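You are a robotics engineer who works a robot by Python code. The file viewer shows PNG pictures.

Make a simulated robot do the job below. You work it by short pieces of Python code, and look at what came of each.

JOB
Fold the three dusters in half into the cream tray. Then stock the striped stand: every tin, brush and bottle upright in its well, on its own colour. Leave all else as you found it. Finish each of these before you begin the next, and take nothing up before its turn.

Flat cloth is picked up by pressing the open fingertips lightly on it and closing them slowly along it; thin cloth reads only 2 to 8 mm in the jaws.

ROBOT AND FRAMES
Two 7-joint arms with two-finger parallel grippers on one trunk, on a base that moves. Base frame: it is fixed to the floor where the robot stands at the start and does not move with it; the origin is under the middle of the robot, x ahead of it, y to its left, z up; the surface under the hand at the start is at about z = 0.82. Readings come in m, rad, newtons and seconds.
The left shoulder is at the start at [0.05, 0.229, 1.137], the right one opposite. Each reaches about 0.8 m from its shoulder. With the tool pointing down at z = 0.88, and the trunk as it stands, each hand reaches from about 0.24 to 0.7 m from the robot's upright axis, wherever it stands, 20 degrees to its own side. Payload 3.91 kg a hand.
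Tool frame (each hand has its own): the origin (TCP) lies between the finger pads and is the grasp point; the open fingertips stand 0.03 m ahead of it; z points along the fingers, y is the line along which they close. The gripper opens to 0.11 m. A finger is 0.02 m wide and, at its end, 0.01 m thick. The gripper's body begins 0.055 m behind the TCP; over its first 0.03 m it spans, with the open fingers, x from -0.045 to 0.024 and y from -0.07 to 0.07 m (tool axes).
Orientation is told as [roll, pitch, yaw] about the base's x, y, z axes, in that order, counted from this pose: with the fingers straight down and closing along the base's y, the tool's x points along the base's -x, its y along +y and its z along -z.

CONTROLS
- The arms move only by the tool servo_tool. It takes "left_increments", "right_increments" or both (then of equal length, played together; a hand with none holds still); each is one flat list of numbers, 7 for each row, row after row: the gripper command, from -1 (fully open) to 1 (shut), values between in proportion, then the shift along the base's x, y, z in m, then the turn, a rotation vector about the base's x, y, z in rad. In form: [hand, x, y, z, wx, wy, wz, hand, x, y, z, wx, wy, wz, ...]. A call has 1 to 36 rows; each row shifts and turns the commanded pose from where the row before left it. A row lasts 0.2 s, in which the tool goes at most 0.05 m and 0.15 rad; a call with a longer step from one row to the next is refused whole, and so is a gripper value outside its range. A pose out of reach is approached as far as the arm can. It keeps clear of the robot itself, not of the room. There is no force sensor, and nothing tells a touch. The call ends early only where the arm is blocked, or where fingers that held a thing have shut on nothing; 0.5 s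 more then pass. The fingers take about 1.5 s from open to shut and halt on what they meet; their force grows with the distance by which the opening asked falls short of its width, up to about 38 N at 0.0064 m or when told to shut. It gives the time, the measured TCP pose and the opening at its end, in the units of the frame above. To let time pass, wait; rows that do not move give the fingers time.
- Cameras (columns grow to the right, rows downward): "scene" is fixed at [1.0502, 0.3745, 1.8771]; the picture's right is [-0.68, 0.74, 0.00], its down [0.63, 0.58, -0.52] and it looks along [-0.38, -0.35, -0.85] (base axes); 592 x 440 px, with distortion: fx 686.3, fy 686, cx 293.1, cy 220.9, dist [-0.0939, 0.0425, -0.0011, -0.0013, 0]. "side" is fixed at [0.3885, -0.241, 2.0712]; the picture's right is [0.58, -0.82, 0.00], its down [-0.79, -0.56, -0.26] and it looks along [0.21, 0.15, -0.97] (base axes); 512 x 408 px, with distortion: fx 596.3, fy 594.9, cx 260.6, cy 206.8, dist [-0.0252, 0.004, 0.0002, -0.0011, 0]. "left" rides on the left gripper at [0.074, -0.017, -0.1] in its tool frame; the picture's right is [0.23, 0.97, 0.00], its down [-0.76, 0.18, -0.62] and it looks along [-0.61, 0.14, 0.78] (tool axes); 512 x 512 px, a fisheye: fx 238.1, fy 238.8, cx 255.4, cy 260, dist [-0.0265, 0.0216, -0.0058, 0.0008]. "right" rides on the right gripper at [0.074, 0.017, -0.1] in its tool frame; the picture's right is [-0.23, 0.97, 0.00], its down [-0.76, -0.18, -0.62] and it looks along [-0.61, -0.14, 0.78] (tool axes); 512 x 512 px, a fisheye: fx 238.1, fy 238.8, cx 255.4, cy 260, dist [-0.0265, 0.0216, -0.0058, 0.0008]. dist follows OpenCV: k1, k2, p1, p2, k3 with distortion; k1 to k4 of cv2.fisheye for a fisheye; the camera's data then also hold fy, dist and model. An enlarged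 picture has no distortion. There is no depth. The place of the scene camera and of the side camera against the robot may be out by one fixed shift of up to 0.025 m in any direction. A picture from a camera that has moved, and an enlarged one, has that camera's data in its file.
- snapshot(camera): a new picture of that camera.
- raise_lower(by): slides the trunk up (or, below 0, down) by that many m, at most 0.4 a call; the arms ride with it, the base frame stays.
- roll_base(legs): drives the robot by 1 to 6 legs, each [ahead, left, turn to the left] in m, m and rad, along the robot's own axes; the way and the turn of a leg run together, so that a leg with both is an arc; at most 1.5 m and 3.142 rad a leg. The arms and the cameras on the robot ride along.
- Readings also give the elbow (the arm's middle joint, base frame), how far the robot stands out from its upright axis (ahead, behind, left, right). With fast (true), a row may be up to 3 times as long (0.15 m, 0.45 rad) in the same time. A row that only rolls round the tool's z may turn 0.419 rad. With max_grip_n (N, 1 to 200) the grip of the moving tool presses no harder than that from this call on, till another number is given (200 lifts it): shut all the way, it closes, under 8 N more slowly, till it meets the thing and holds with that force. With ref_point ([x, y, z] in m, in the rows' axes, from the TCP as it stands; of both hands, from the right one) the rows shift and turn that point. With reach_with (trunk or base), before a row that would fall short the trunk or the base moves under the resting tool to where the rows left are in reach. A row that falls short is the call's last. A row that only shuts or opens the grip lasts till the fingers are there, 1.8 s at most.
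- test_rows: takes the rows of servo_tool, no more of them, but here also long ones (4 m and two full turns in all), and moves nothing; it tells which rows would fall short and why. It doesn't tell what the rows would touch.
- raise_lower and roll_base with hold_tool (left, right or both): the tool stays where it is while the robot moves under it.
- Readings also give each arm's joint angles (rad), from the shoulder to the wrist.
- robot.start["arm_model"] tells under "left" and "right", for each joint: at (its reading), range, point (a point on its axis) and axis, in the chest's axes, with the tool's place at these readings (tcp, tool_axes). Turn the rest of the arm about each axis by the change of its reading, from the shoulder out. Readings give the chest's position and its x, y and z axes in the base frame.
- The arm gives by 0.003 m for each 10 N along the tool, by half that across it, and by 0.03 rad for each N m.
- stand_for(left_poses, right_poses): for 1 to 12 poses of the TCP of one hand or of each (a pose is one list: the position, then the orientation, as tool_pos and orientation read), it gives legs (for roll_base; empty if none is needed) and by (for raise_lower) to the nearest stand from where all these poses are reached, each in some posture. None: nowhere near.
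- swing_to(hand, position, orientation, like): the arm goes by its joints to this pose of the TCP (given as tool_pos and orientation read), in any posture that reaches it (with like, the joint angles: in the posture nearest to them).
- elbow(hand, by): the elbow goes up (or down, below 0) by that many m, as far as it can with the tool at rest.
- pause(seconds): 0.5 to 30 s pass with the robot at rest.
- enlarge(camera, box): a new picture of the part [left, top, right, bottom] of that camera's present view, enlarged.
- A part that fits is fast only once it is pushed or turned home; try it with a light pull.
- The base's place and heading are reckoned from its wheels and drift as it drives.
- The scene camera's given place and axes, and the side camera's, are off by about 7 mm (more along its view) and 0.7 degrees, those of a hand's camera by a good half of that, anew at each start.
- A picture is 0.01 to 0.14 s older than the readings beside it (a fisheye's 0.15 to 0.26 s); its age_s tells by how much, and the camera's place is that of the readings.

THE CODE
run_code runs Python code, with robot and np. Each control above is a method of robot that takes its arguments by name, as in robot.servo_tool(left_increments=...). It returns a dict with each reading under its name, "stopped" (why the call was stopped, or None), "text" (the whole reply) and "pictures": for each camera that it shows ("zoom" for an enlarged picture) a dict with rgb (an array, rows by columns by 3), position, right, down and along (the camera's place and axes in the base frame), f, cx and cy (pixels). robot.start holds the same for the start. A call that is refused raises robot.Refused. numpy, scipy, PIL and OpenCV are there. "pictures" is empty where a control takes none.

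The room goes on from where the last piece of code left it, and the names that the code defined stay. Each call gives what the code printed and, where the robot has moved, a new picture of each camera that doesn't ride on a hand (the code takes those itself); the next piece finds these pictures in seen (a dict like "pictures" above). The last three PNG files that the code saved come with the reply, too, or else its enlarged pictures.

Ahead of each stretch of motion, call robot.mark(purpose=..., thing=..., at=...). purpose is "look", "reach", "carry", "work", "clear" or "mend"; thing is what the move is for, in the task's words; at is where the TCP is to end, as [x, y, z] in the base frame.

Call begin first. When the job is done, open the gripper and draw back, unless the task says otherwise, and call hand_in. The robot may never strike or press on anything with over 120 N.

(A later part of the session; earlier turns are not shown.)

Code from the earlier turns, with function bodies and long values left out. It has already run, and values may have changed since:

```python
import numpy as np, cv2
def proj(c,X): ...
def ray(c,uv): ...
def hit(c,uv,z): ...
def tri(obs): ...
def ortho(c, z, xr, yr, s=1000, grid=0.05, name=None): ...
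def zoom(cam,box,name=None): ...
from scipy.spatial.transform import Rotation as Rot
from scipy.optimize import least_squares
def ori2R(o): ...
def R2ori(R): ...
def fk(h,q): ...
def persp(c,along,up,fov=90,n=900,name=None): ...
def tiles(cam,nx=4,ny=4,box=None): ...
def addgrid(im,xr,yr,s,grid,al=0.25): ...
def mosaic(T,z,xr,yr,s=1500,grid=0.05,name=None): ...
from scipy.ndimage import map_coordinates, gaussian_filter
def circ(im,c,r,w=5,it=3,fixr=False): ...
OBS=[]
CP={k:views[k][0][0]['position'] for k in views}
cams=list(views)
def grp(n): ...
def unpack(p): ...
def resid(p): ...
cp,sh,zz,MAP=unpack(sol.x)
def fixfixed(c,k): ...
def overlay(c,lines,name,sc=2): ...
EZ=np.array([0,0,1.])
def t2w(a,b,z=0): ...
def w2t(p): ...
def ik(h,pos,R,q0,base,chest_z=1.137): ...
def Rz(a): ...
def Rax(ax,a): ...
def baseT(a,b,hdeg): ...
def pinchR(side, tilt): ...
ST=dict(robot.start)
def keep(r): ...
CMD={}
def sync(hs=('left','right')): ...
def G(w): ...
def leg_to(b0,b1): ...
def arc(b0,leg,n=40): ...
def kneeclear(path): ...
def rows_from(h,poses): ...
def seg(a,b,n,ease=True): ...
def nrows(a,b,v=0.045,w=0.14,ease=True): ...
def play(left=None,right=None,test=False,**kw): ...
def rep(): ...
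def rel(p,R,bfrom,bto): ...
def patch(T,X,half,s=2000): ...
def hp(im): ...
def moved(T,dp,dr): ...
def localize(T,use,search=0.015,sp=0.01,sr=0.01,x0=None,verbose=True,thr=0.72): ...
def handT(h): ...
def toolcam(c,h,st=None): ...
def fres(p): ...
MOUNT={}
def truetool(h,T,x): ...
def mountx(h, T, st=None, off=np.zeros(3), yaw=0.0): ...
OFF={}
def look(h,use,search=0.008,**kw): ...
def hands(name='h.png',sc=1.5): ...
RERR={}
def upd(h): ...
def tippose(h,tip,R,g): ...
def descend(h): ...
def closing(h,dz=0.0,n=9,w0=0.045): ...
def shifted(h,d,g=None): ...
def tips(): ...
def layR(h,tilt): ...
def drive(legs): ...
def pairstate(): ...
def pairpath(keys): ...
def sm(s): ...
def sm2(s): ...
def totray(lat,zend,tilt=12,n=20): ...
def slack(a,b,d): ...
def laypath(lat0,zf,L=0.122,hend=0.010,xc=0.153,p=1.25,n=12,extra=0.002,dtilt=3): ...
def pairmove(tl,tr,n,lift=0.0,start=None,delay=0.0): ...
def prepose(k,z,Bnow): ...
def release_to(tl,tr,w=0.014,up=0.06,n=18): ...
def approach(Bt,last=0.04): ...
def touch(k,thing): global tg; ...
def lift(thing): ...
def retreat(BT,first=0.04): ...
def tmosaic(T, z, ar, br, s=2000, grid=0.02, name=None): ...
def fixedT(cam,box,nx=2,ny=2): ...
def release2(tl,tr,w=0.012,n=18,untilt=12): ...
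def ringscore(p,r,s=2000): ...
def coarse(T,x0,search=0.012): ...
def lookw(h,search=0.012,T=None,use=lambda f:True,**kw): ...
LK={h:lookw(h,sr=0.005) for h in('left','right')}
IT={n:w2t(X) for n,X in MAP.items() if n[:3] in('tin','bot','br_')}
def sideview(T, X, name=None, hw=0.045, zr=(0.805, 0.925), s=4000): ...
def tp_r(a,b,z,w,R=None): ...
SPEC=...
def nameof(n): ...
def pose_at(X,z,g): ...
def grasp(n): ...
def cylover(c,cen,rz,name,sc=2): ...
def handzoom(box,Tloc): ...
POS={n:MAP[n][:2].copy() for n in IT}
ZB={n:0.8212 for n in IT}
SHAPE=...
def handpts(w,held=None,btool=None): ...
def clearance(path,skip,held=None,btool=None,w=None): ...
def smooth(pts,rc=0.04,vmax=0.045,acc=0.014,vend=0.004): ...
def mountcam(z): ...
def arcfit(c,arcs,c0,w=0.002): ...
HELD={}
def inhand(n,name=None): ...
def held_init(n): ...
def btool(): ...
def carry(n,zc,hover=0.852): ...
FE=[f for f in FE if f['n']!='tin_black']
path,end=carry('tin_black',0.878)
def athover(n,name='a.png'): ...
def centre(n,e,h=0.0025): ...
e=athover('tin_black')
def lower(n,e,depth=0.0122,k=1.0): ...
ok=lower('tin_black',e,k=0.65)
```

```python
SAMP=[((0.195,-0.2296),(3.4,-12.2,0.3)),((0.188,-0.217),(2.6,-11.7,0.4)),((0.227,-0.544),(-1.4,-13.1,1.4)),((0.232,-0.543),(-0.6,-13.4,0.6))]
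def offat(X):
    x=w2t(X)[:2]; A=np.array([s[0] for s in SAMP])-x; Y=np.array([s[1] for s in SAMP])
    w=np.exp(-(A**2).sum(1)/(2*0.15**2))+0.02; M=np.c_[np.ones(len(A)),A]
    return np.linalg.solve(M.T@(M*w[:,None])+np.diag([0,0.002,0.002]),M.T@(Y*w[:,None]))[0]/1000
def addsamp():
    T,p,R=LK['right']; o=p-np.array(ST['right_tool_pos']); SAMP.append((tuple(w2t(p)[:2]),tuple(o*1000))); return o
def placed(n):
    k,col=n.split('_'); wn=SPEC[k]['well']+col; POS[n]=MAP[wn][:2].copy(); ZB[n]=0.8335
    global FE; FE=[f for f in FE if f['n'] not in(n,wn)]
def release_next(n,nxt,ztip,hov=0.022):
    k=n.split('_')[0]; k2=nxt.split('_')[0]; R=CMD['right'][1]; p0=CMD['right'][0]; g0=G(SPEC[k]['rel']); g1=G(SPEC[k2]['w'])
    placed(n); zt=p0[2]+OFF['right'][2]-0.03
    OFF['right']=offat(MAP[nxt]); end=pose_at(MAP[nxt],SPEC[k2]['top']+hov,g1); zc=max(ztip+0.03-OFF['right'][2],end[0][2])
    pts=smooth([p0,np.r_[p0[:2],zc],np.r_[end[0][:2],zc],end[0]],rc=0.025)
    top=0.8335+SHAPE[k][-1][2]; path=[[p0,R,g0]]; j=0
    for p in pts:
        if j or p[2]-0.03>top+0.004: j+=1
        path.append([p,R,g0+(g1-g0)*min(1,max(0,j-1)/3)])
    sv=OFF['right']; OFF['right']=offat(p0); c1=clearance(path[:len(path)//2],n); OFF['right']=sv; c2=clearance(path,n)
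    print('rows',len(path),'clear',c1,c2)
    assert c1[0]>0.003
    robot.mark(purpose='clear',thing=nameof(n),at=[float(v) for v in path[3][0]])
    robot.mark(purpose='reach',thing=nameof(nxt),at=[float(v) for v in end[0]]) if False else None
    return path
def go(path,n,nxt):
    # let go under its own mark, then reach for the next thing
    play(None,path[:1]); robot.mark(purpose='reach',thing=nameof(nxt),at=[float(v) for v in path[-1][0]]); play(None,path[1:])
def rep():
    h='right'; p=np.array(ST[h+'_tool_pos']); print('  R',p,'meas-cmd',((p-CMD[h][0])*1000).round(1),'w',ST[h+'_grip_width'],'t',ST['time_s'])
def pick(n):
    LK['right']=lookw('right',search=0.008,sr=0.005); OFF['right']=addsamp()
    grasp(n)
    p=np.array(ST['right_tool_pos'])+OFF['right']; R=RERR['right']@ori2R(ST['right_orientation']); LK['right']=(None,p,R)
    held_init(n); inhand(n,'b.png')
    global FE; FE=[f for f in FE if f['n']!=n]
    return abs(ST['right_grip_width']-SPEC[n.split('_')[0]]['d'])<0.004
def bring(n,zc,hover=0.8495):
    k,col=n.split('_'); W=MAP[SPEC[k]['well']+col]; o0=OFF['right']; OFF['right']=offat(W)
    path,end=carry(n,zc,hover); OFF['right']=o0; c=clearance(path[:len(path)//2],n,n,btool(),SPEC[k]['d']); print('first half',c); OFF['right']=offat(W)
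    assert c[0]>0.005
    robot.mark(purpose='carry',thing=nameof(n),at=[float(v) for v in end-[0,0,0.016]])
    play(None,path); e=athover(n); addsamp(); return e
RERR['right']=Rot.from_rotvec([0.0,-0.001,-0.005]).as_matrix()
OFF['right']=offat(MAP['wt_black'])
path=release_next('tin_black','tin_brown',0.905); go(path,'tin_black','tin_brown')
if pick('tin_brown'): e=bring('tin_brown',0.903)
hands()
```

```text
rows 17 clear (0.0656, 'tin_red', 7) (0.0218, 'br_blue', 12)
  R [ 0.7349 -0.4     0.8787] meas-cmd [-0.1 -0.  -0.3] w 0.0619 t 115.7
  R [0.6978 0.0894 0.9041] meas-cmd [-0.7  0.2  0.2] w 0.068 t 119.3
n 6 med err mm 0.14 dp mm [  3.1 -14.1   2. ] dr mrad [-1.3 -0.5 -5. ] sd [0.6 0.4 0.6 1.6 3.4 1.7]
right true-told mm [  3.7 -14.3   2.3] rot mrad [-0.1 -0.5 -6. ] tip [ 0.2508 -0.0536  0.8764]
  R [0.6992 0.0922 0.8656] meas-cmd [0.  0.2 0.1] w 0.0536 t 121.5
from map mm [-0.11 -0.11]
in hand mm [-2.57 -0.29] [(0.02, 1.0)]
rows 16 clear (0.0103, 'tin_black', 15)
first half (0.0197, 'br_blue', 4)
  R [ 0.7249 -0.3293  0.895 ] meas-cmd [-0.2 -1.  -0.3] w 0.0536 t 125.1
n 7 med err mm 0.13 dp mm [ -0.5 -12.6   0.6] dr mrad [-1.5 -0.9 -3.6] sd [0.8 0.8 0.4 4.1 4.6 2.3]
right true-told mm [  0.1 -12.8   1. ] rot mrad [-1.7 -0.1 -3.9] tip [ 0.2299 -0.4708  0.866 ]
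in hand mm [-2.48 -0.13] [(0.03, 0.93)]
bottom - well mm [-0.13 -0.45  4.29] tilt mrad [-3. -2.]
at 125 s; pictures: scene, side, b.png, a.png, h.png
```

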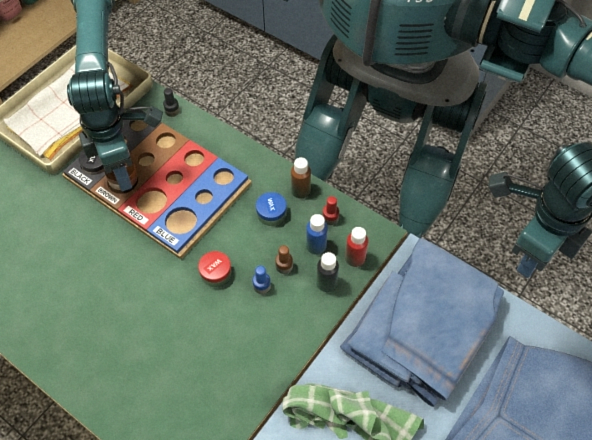

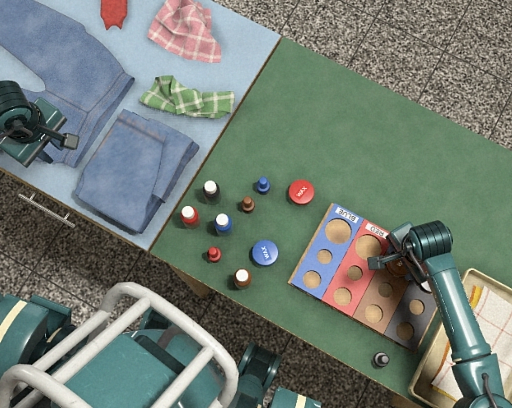

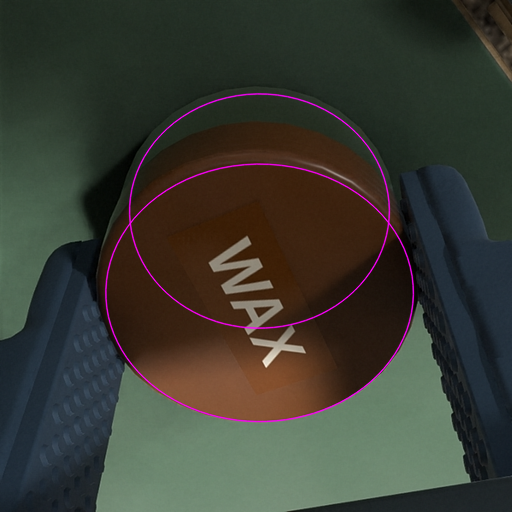

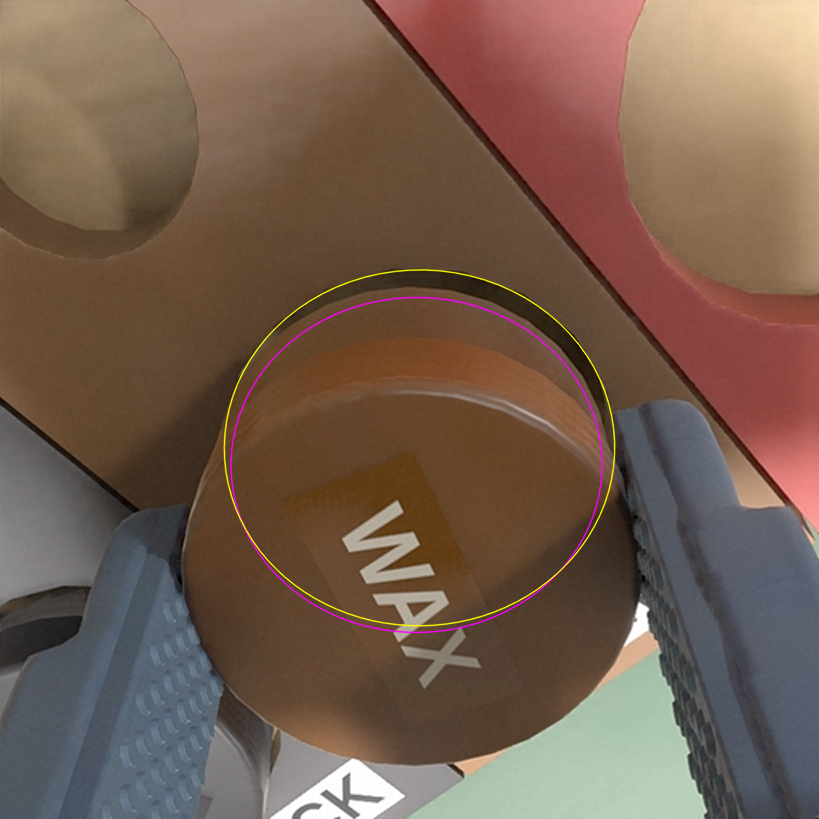

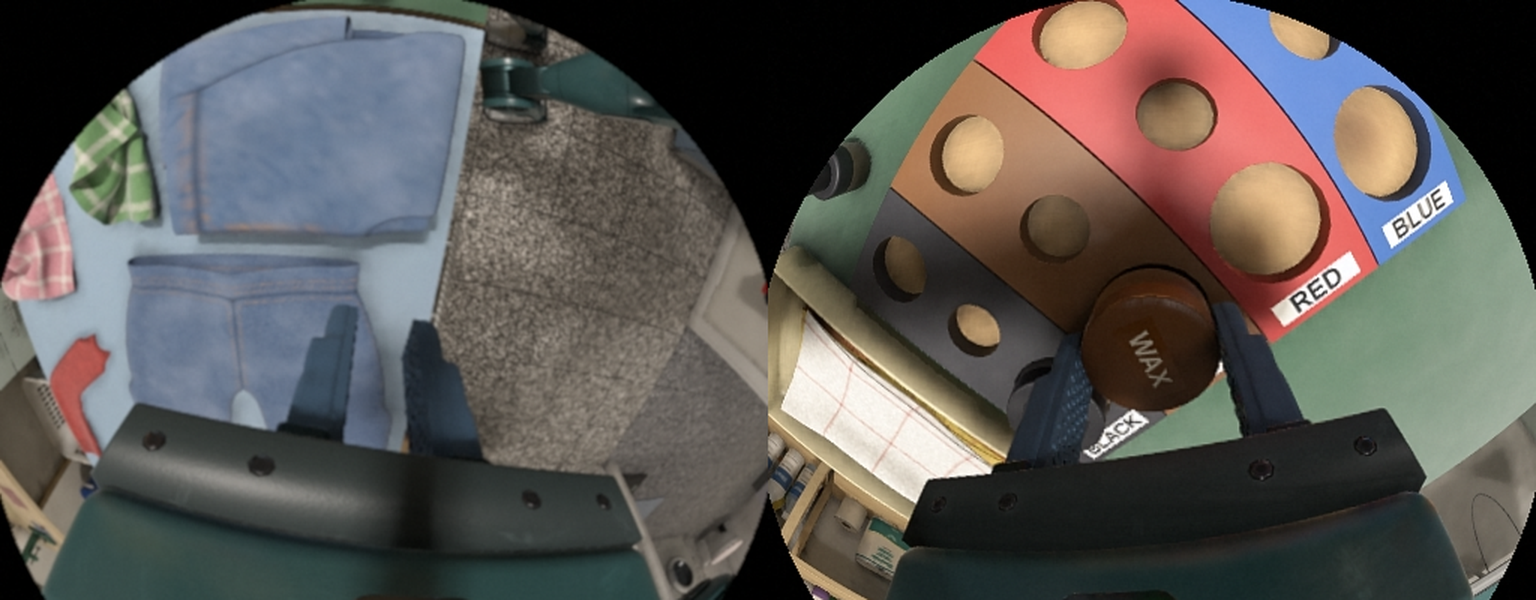

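```python
def arcfit3(c,arcs,c0,w=0.0022,sz=0.002):
    # arcs: (r, z, a0, a1); fits x, y and a common shift in z
    f=gaussian_filter(np.log(c['rgb'].astype(float)+20),(1,1,0)); x=np.r_[c0,0.]; C=c['position']
    for it in range(4):
        E=[]
        for (r_,z,a0,a1) in arcs:
            ang=np.radians(np.linspace(a0,a1,40)); rr=r_+np.arange(-w,w,0.00005)
            X=np.stack([x[0]+np.cos(ang)[:,None]*rr,x[1]+np.sin(ang)[:,None]*rr,np.full((40,len(rr)),z+x[2])],-1); uv=proj(c,X)
            s=np.stack([map_coordinates(f[...,j],[uv[...,1],uv[...,0]],order=1,mode='nearest') for j in range(3)],-1)
            g=np.linalg.norm(np.gradient(s,axis=1),axis=-1); i=g.argmax(1); E.append(X[np.arange(40),i]-C)
        def res(p):
            o=[(np.linalg.norm((C+e*((a[1]+p[2]-C[2])/e[:,2])[:,None])[:,:2]-p[:2],axis=1)-a[0])/0.00015 for e,a in zip(E,arcs)]
            return np.r_[np.concatenate(o),p[2]/sz]
        r=least_squares(res,x,loss='soft_l1',x_scale=0.001); r=least_squares(res,r.x,loss='cauchy',x_scale=0.001); x=r.x; w=max(0.0006,w*0.6)
    return x,[(round(float(np.median(v))*0.15,2),round(float(np.mean(np.abs(v)<2)),2)) for v in r.fun[:-1].reshape(len(arcs),-1)]
ARCS={'tin':lambda zt,zb:[(0.0264,zt,125,215),(0.0262,zb,-30,55)]}
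RZ={'tin':lambda zt,zb:[(0.0264,zt),(0.0262,zb)]}
def inhand(n,name=None,free=True):
    k=n.split('_')[0]; zt=HELD['ztop']; zb=HELD['zbot']
    z=mountcam(robot.enlarge(camera='right',box=[190,160,320,300] if k!='bot' else [185,170,335,330])['pictures']['zoom'])
    arcs=ARCS[k](zt,zb)
    x,q=arcfit3(z,arcs if free else arcs[:1],HELD['c'],sz=0.002 if free else 1e-6)
    HELD['c']=x[:2]; HELD['ztop']+=x[2]; HELD['zbot']+=x[2]; print('in hand mm',(x[:2]*1000).round(2),'dz',round(x[2]*1000,2),'ztop',round(HELD['ztop']*1000,1),q)
    if name:
        z['rgb']=(255*(z['rgb']/255.)**0.7).astype(np.uint8); cylover(z,x[:2],[(a,b,(255,0,255)) for a,b in RZ[k](HELD['ztop'],HELD['zbot'])],name,1.6)
    return z
inhand('tin_brown','b.png')
e=athover('tin_brown')
```

```text
in hand mm [-0.33 -0.01] dz -2.45 ztop 13.4 [(-0.01, 0.97), (-0.0, 1.0)]
n 7 med err mm 0.14 dp mm [ -0.5 -12.6   0.7] dr mrad [-1.5 -0.8 -3.6] sd [0.8 0.8 0.4 4.1 4.6 2.3]
right true-told mm [  0.1 -12.8   1. ] rot mrad [-1.8 -0.1 -3.9] tip [ 0.2299 -0.4708  0.866 ]
in hand mm [-0.36 -0.  ] dz 0.06 ztop 13.5 [(0.01, 0.97), (-0.01, 1.0)]
bottom - well mm [-2.    0.54  6.69] tilt mrad [-2.9 -2. ]
at 125 s; pictures: b.png, a.png
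```

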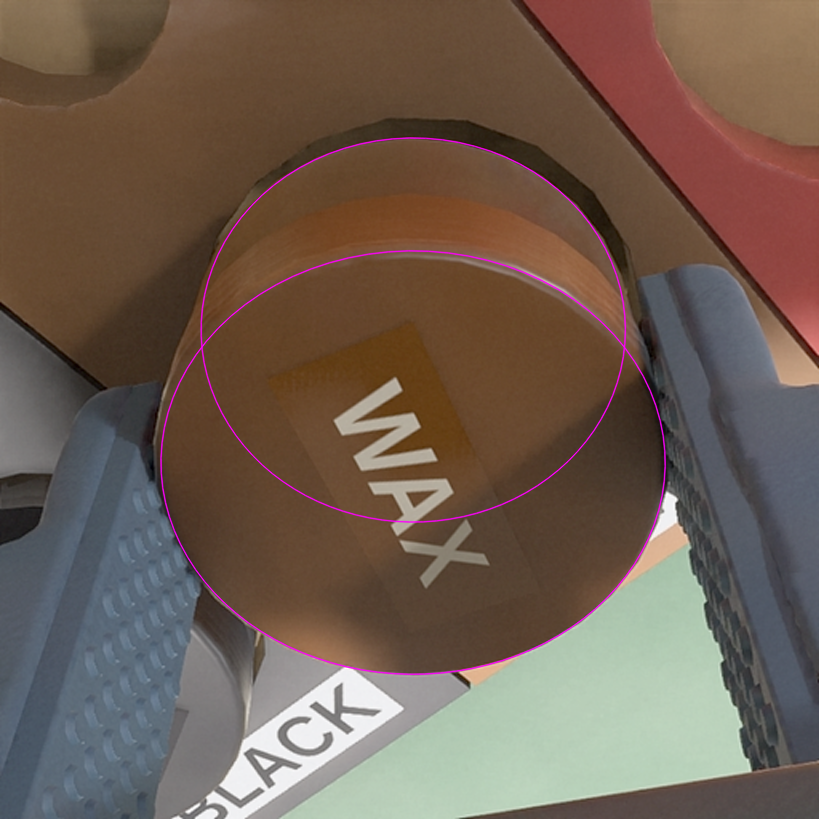

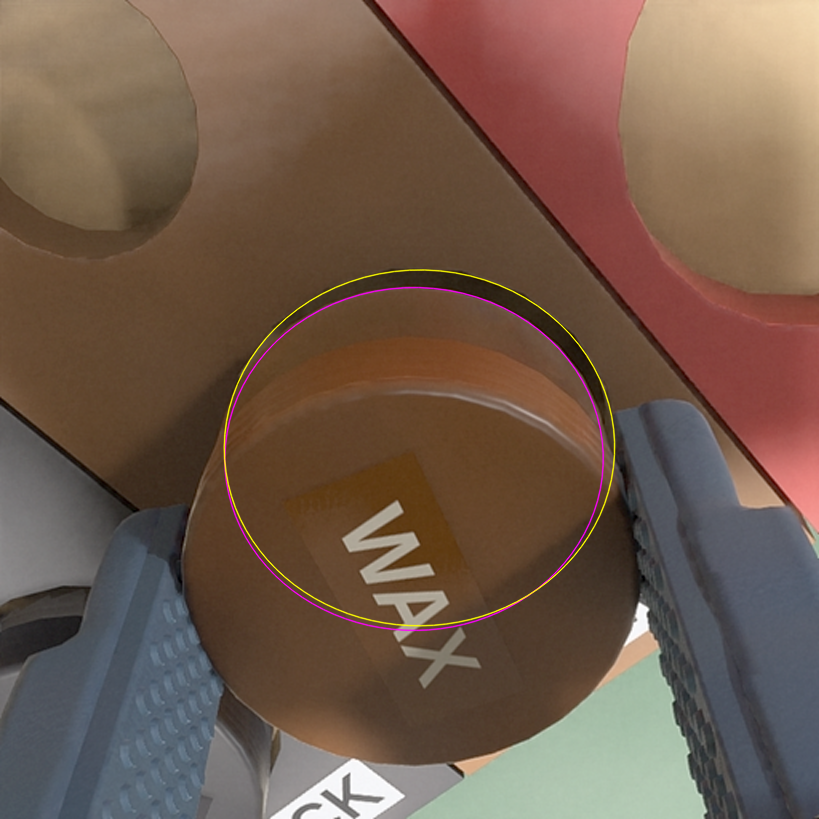

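```python
SAMP[4]=(SAMP[4][0],(3.7,-14.3,0.3))
def lower(n,e,depth=0.0120):
    a=CMD['right']; R=a[1]; tgt=np.array(ST['right_tool_pos'])-e-[0,0,depth]; z0=a[0][2]; zr=tgt[2]+depth
    zs=[max(zr+0.002,(z0+zr+0.002)/2),zr+0.0005,zr-0.004,zr-0.009,tgt[2]]
    play(None,[[np.r_[tgt[:2],z],R,1.0] for z in zs]); lag=ST['right_tool_pos'][2]-tgt[2]; c0=HELD['c'].copy(); inhand(n,None,False); slip=np.linalg.norm(HELD['c']-c0)
    print('lag mm',round(lag*1000,1),'slip mm',round(slip*1000,2)); return lag<0.0022 and slip<0.001
def pick(n):
    LK['right']=lookw('right',search=0.008,sr=0.005); o=addsamp(); OFF['right']=np.r_[o[:2],np.clip(o[2],-0.0005,0.001)]
    grasp(n)
    p=np.array(ST['right_tool_pos'])+OFF['right']; R=RERR['right']@ori2R(ST['right_orientation']); LK['right']=(None,p,R)
    held_init(n); inhand(n,'b.png')
    global FE; FE=[f for f in FE if f['n']!=n]
    return abs(ST['right_grip_width']-SPEC[n.split('_')[0]]['d'])<0.004
if lower('tin_brown',e):
    path=release_next('tin_brown','tin_red',0.885); go(path,'tin_brown','tin_red')
    if pick('tin_red'): e=bring('tin_red',0.872)
```

```text
R [ 0.7267 -0.3301  0.8773] meas-cmd [-0.2 -0.3  1. ] w 0.0536 t 126.4
in hand mm [-0.35  0.02] dz -0.0 ztop 13.5 [(0.01, 0.9)]
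lag mm 1.0 slip mm 0.03
rows 11 clear (0.0017, 'tin_black', 0) (0.0003, 'tin_black', 0)
Traceback (most recent call last):
  File "code59", line 16, in <module>
    path=release_next('tin_brown','tin_red',0.885); go(path,'tin_brown','tin_red')
  File "code57", line 23, in release_next
    assert c1[0]>0.003
           ^^^^^^^^^^^
AssertionError
at 126 s; pictures: scene, side, 668_zoom.png
```

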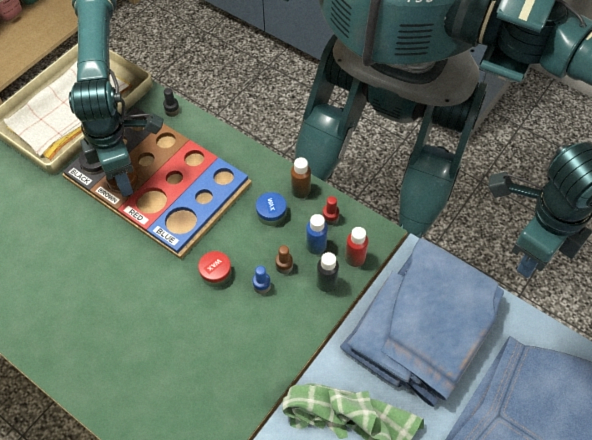

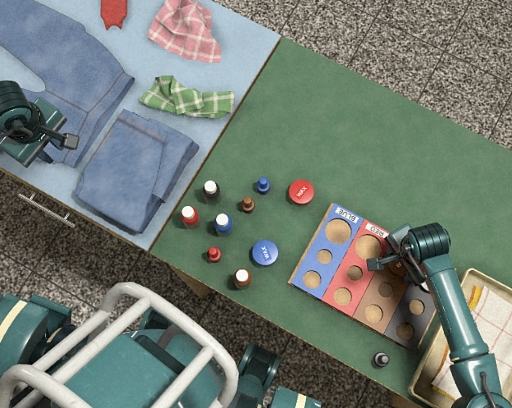

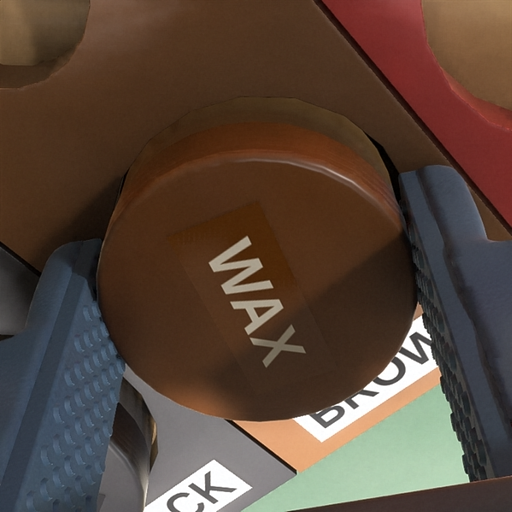

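```python
def handpts(w,held=None,btool=None):
    P_=[]
    for sy in(-1,1):
        for z,t in((0.03,0.01),(0.02,0.011),(0.012,0.011),(0.005,0.017),(-0.005,0.018),(-0.02,0.02),(-0.05,0.022)):
            for x in(-0.0105,-0.005,0,0.005,0.0105):
                for y in(w/2,w/2+t): P_.append([x,sy*y,z])
    for x in np.linspace(-0.045,0.024,5):
        for y in np.linspace(-0.07,0.07,9): P_.append([x,y,-0.055])
    P_.append([0.09,0.017,-0.085])
    if held:
        for r_,z0,z1 in SHAPE[held.split('_')[0]]:
            for t in np.linspace(0,2*np.pi,16,endpoint=False):
                for z in(z0,z1): P_.append([btool[0]+r_*np.cos(t),btool[1]+r_*np.sin(t),btool[2]-z])
    return np.array(P_)
SPEC['tin']['rel']=0.061
OFF['right']=offat(MAP['wt_brown'])
path=release_next('tin_brown','tin_red',0.885); go(path,'tin_brown','tin_red')
if pick('tin_red'): e=bring('tin_red',0.872)
```

```text
rows 11 clear (0.0051, 'tin_black', 0) (0.0035, 'tin_black', 0)
  R [ 0.7267 -0.3302  0.8765] meas-cmd [-0.2 -0.4  0.2] w 0.0605 t 127.0
  R [ 0.7344 -0.0752  0.9035] meas-cmd [-0.1  0.2  0. ] w 0.0677 t 129.5
n 10 med err mm 0.11 dp mm [  1.9 -13.    0.4] dr mrad [-1.  -2.8 -5.5] sd [0.8 0.4 0.7 1.9 3.2 1.9]
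right true-told mm [  2.5 -13.3   0.7] rot mrad [-0.  -2.6 -5.7] tip [ 0.2687 -0.2201  0.8742]
  R [ 0.7338 -0.076   0.8673] meas-cmd [-0.5 -0.3  0.2] w 0.054 t 131.9
from map mm [-0.36  0.51]
in hand mm [-0.61 -0.09] dz -0.92 ztop 15.1 [(0.0, 1.0), (-0.0, 1.0)]
rows 9 clear (0.0092, 'tin_brown', 8)
first half (0.0405, 'br_blue', 0)
  R [ 0.7181 -0.2588  0.8949] meas-cmd [-0.4 -0.4  0.3] w 0.054 t 134.1
n 8 med err mm 0.12 dp mm [  0.8 -12.5   1.5] dr mrad [-1.8 -1.6 -5.1] sd [0.8 0.6 0.6 3.2 4.6 2.1]
right true-told mm [  1.3 -12.6   1.8] rot mrad [-1.2 -1.3 -5.1] tip [ 0.2319 -0.4     0.8667]
in hand mm [-0.58 -0.07] dz -0.02 ztop 15.1 [(-0.01, 0.97), (0.0, 1.0)]
bottom - well mm [ 0.1  -0.03  5.87] tilt mrad [-1.1 -0.6]
at 134 s; pictures: scene, side, b.png, a.png
```

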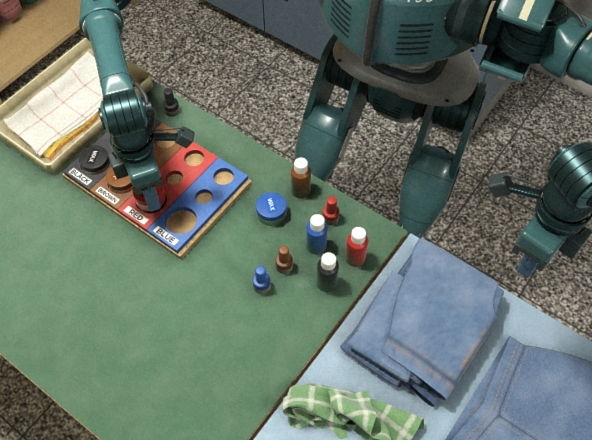

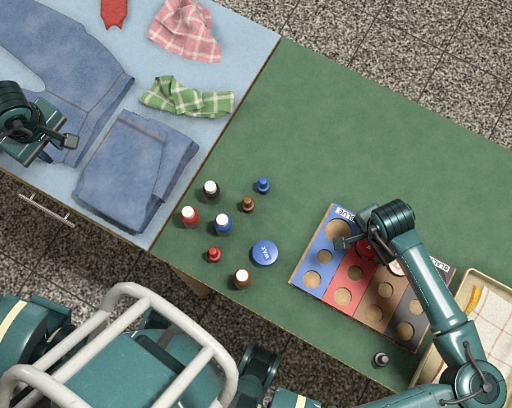

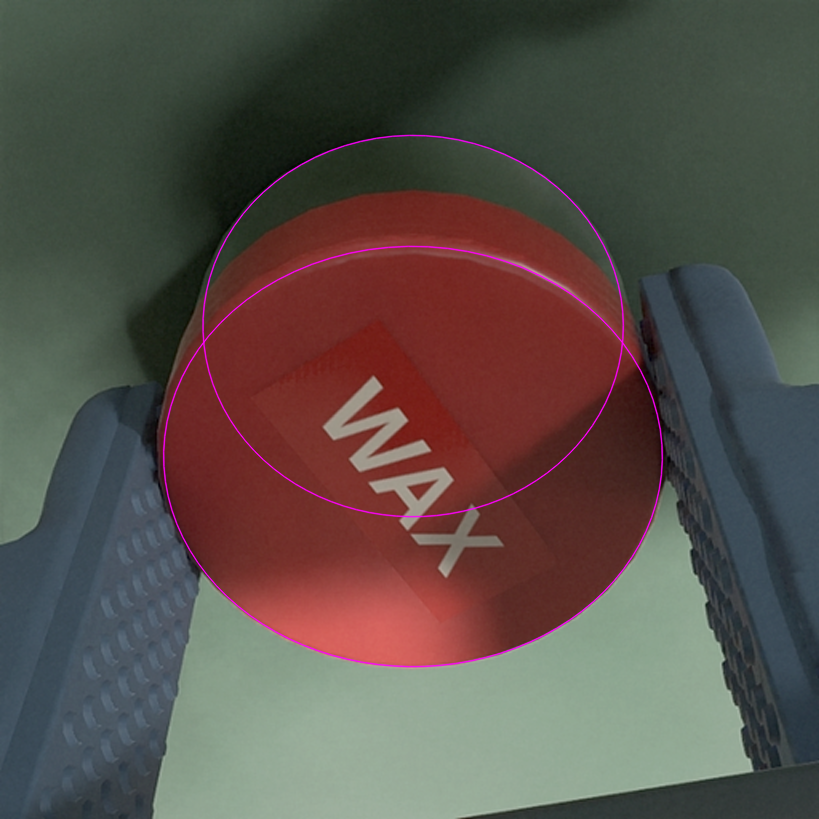

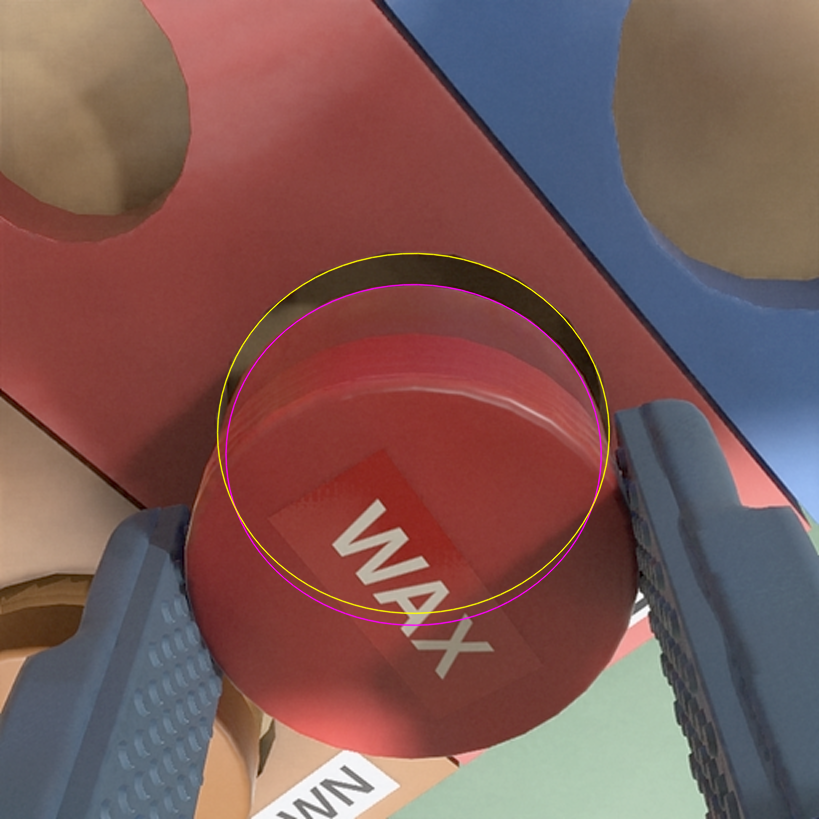

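```python
if lower('tin_red',e,0.0118):
    path=release_next('tin_red','tin_blue',0.882); go(path,'tin_red','tin_blue')
    if pick('tin_blue'): e=bring('tin_blue',0.870)
```

```text
R [ 0.7174 -0.2597  0.8787] meas-cmd [-0.6 -0.9  1.5] w 0.054 t 135.2
in hand mm [-0.56 -0.1 ] dz -0.0 ztop 15.1 [(-0.0, 0.93)]
lag mm 1.5 slip mm 0.04
rows 10 clear (0.0057, 'tin_brown', 1) (0.0062, 'tin_brown', 0)
  R [ 0.7173 -0.2594  0.8776] meas-cmd [-0.7 -0.6  0.4] w 0.0608 t 135.8
  R [ 0.5798 -0.091   0.9044] meas-cmd [-0.9  0.1  0.6] w 0.068 t 137.9
n 5 med err mm 0.17 dp mm [  4.4 -11.4   3.4] dr mrad [ 2.9 -0.  -4.5] sd [0.7 0.6 0.6 2.8 4.3 2.4]
right true-told mm [  4.8 -11.1   3.4] rot mrad [ 3.4 -1.2 -4.9] tip [ 0.1158 -0.2174  0.8778]
  R [ 0.5793 -0.0912  0.8671] meas-cmd [ 0.2 -0.   0.3] w 0.0536 t 140.2
from map mm [0.18 0.04]
in hand mm [-1.21 -0.13] dz -0.38 ztop 15.7 [(0.01, 1.0), (-0.0, 1.0)]
rows 9 clear (0.0096, 'tin_red', 8)
first half (0.0274, 'bot_blue', 0)
  R [ 0.7096 -0.1883  0.8956] meas-cmd [ 0.1 -1.   0.5] w 0.0536 t 142.5
n 8 med err mm 0.09 dp mm [  0.7 -12.3  -0.1] dr mrad [-1.9 -1.9 -4.2] sd [0.8 0.4 1.  3.1 4.  2.3]
right true-told mm [  1.2 -12.4   0.2] rot mrad [-1.  -1.6 -4.2] tip [ 0.2309 -0.3288  0.8658]
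in hand mm [-1.18 -0.1 ] dz -0.02 ztop 15.7 [(-0.0, 0.97), (-0.0, 1.0)]
bottom - well mm [-0.37 -0.61  4.28] tilt mrad [-2.7 -3.5]
at 142 s; pictures: scene, side, b.png, a.png
```

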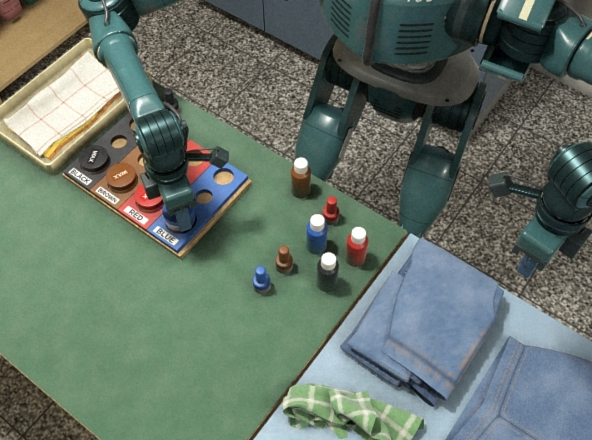

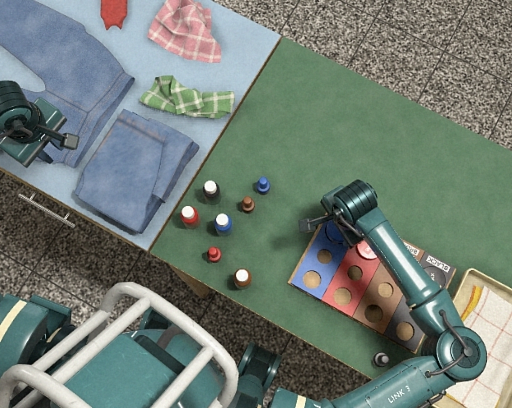

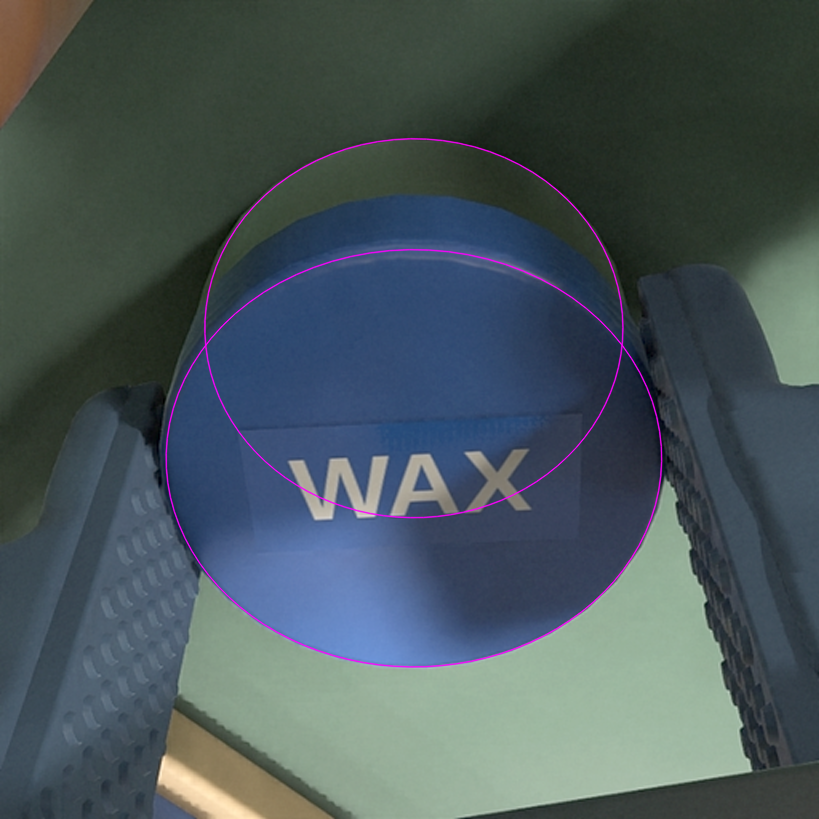

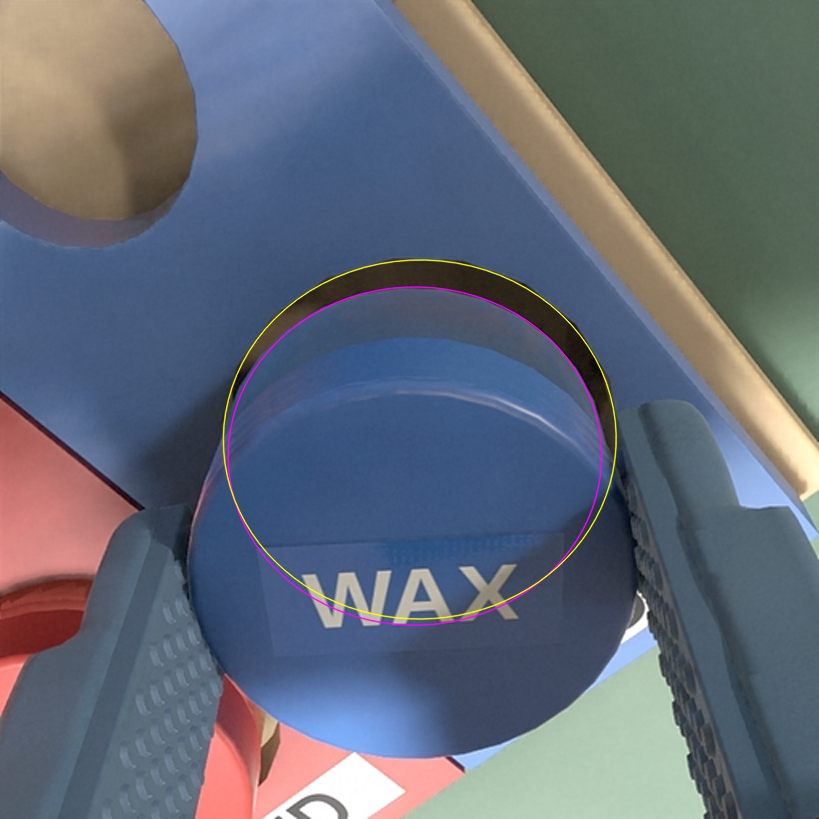

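```python
SAMP=[(a,(b[0],b[1],float(np.clip(b[2],0,1.2)))) for a,b in SAMP]
def rayw(k,n):
    w=[o[2] for o in OBS if o[0]==k and o[1]==n][0]; C=CP[k]+cp[k][:3]+(sh if k in('sc','sd') else 0); return C,Rot.from_rotvec(cp[k][3:]).as_matrix()@w
for n in('br_black','br_red','br_blue','br_brown'):
    hs=[]
    for k in cams:
        if any(o[0]==k and o[1]==n for o in OBS):
            C,w=rayw(k,n); hs.append((k,w2t(C+w*(0.883-C[2])/w[2])[:2].round(4)))
    print(n,hs)
MAP['br_black']=t2w(0.0388,-0.5228,0.883); POS['br_black']=MAP['br_black'][:2].copy()
if lower('tin_blue',e,0.0118):
    path=release_next('tin_blue','br_black',0.905,hov=0.018); go(path,'tin_blue','br_black')
    LK['right']=lookw('right',search=0.008,sr=0.005)
    z=handzoom([195,135,315,265],LK['right'][0]); z['rgb']=(255*(z['rgb']/255.)**0.6).astype(np.uint8)
    cylover(z,MAP['br_black'],[(0.007,0.883,(255,0,255)),(0.014,0.849,(255,0,255)),(0.0146,0.837,(255,255,0)),(0.014,0.8212,(255,255,0))],'a.png',2); hands()
```

```text
br_black [('sc', array([ 0.0401, -0.5253])), ('sd', array([ 0.0374, -0.5218])), ('r', array([ 0.0385, -0.5238]))]
br_red [('sc', array([ 0.0613, -0.1252])), ('sd', array([ 0.0605, -0.1254])), ('r', array([ 0.0605, -0.1262])), ('l', array([ 0.0603, -0.1262]))]
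br_blue [('sc', array([ 0.2414, -0.1415])), ('sd', array([ 0.2418, -0.1413]))]
br_brown [('sc', array([ 0.1883, -0.1333])), ('sd', array([ 0.1888, -0.1335])), ('l', array([ 0.1884, -0.1341]))]
  R [ 0.7095 -0.1882  0.8797] meas-cmd [-0.5 -0.5  0.2] w 0.0536 t 143.7
in hand mm [-1.18 -0.02] dz -0.0 ztop 15.7 [(-0.0, 0.93)]
lag mm 0.2 slip mm 0.09
rows 12 clear (0.0057, 'tin_red', 0) (0.0069, 'tin_red', 0)
  R [ 0.7095 -0.1882  0.8797] meas-cmd [-0.5 -0.5  0.2] w 0.0605 t 144.3
  R [ 0.5392 -0.4026  0.9303] meas-cmd [-0.5 -0.5  0.6] w 0.0342 t 147.0
n 6 med err mm 0.15 dp mm [  1.4 -11.2   0.5] dr mrad [-1.1 -0.5 -1.2] sd [1.1 1.1 1.2 3.8 4.9 3.5]
right true-told mm [  1.9 -11.    0.6] rot mrad [-0.2 -1.7 -1.2] tip [ 0.0395 -0.5225  0.9009]
at 147 s; pictures: scene, side, a.png, h.png
```

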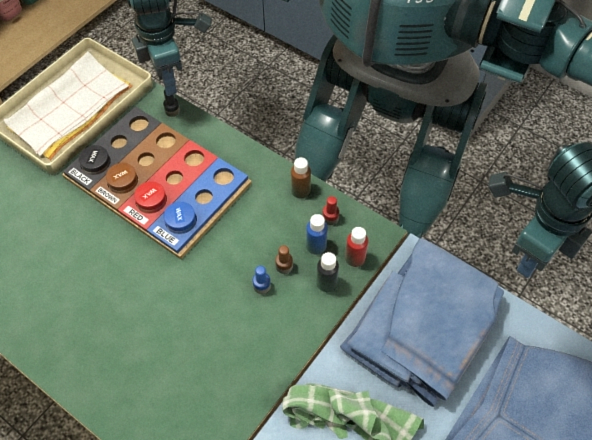

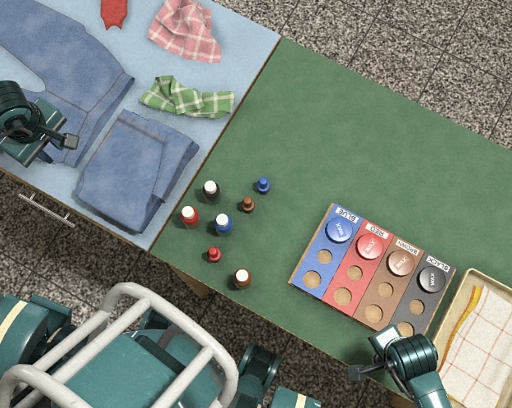

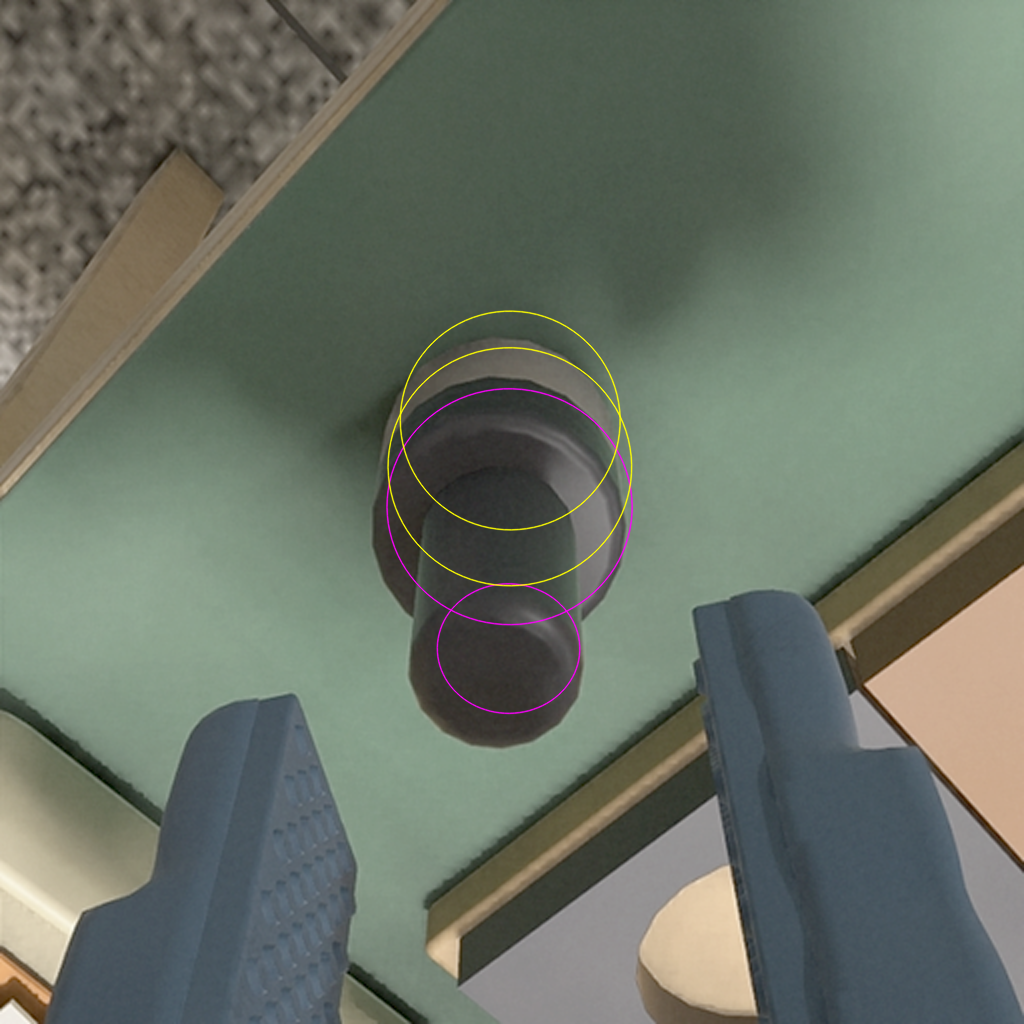

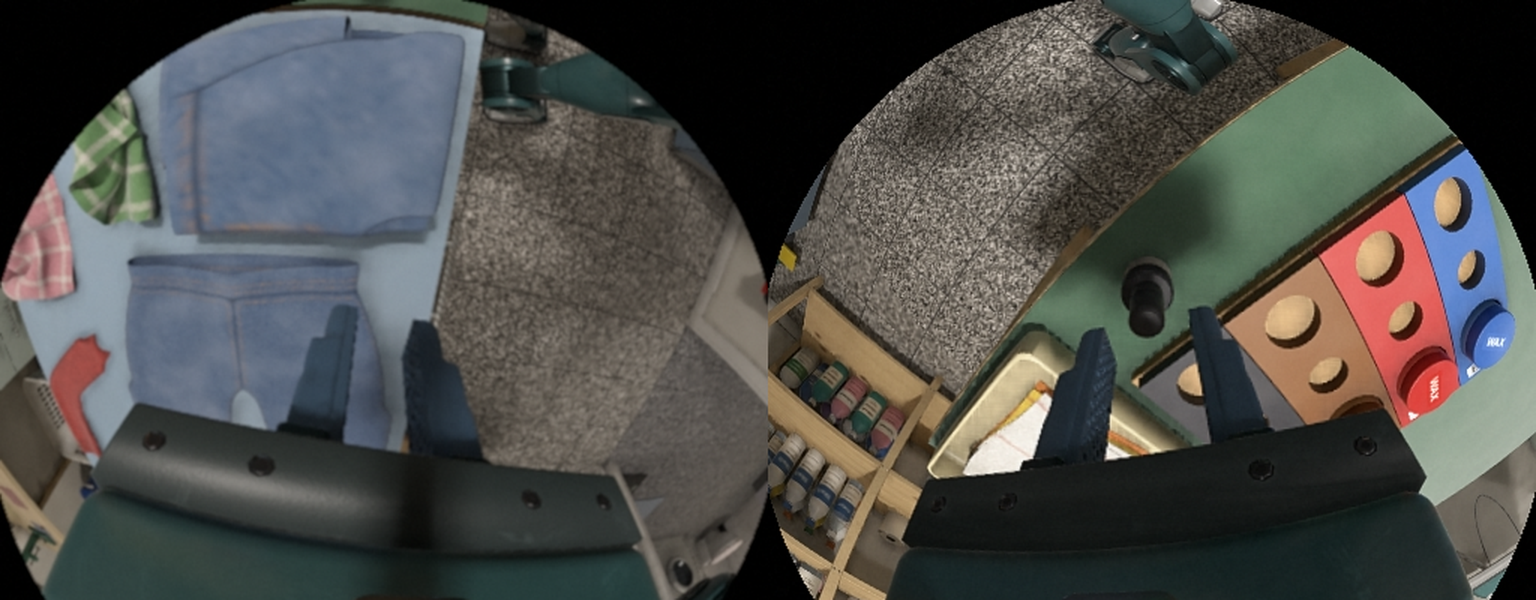

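```python
ARCS['br']=lambda zt,zb:[(0.0144,zb,-55,80),(0.0147,zb-0.0158,-55,80)]
RZ['br']=lambda zt,zb:[(0.0144,zb),(0.0147,zb-0.0158),(0.0076,zt)]
def sight(n,c0=None,name=None):
    # where the standing item is, straight from the hand camera
    k=n.split('_')[0]; R=RERR['right']@ori2R(ST['right_orientation']); p=np.array(ST['right_tool_pos'])+OFF['right']
    z=robot.enlarge(camera='right',box=[190,130,330,290])['pictures']['zoom']; z=mountcam(z); z['position']=p+R@z['position']
    for a in('right','down','along'): z[a]=R@z[a]
    a0=np.degrees(np.arctan2(R[1,0],R[0,0]))
    arcs={'br':[(0.0144,0.8212,a0-70,a0+45),(0.0147,0.837,a0-70,a0+45),(0.0076,0.883,a0+120,a0+220)],'bot':[(0.0117,SPEC['bot']['top'],0,360)]}[k]
    x,q=arcfit3(z,arcs,MAP[n][:2] if c0 is None else c0,w=0.0028,sz=1e-6); print(n,'seen - map mm',((x[:2]-MAP[n][:2])*1000).round(1),q)
    if name:
        z['rgb']=(255*(z['rgb']/255.)**0.6).astype(np.uint8); cylover(z,x,[(a[0],a[1],(255,0,255)) for a in arcs],name,1.6)
    return x[:2],q
o=addsamp(); OFF['right']=np.r_[o[:2],0.0005]
c,q=sight('br_black',t2w(0.0411,-0.5254)[:2],'a.png')
if min(v[1] for v in q[:2])>0.6:
    MAP['br_black'][:2]=c; POS['br_black']=c
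    grasp('br_black')
    p=np.array(ST['right_tool_pos'])+OFF['right']; R=RERR['right']@ori2R(ST['right_orientation']); LK['right']=(None,p,R)
    held_init('br_black')
    z=mountcam(robot.enlarge(camera='right',box=[200,170,310,290])['pictures']['zoom']); zt,zb=HELD['ztop'],HELD['zbot']
    for arcs in ([ARCS['br'](zt,zb)[0]],[ARCS['br'](zt,zb)[1]],[(0.0076,zt,130,230)]): print(arcfit3(z,arcs,HELD['c'],sz=1e-6))
    z['rgb']=(255*(z['rgb']/255.)**0.6).astype(np.uint8); cylover(z,HELD['c'],[(a,b,(255,0,255)) for a,b in RZ['br'](zt,zb)],'b.png',2)
```

```text
br_black seen - map mm [ 1.8 -3.1] [(-0.09, 0.97), (-0.01, 1.0), (-0.05, 1.0)]
  R [ 0.5396 -0.4069  0.8858] meas-cmd [-0.8 -0.8 -0.2] w 0.0173 t 149.7
from map mm [-0.4   1.08]
(array([-8.39420319e-04, -3.16369508e-04, -1.85699423e-09]), [(0.05, 0.8)])
(array([-5.34044426e-04, -2.29654092e-04, -5.13523000e-10]), [(0.0, 0.97)])
(array([-1.87621330e-04,  4.11323966e-04, -4.64547658e-10]), [(0.01, 0.93)])
at 150 s; pictures: scene, side, a.png, b.png
```

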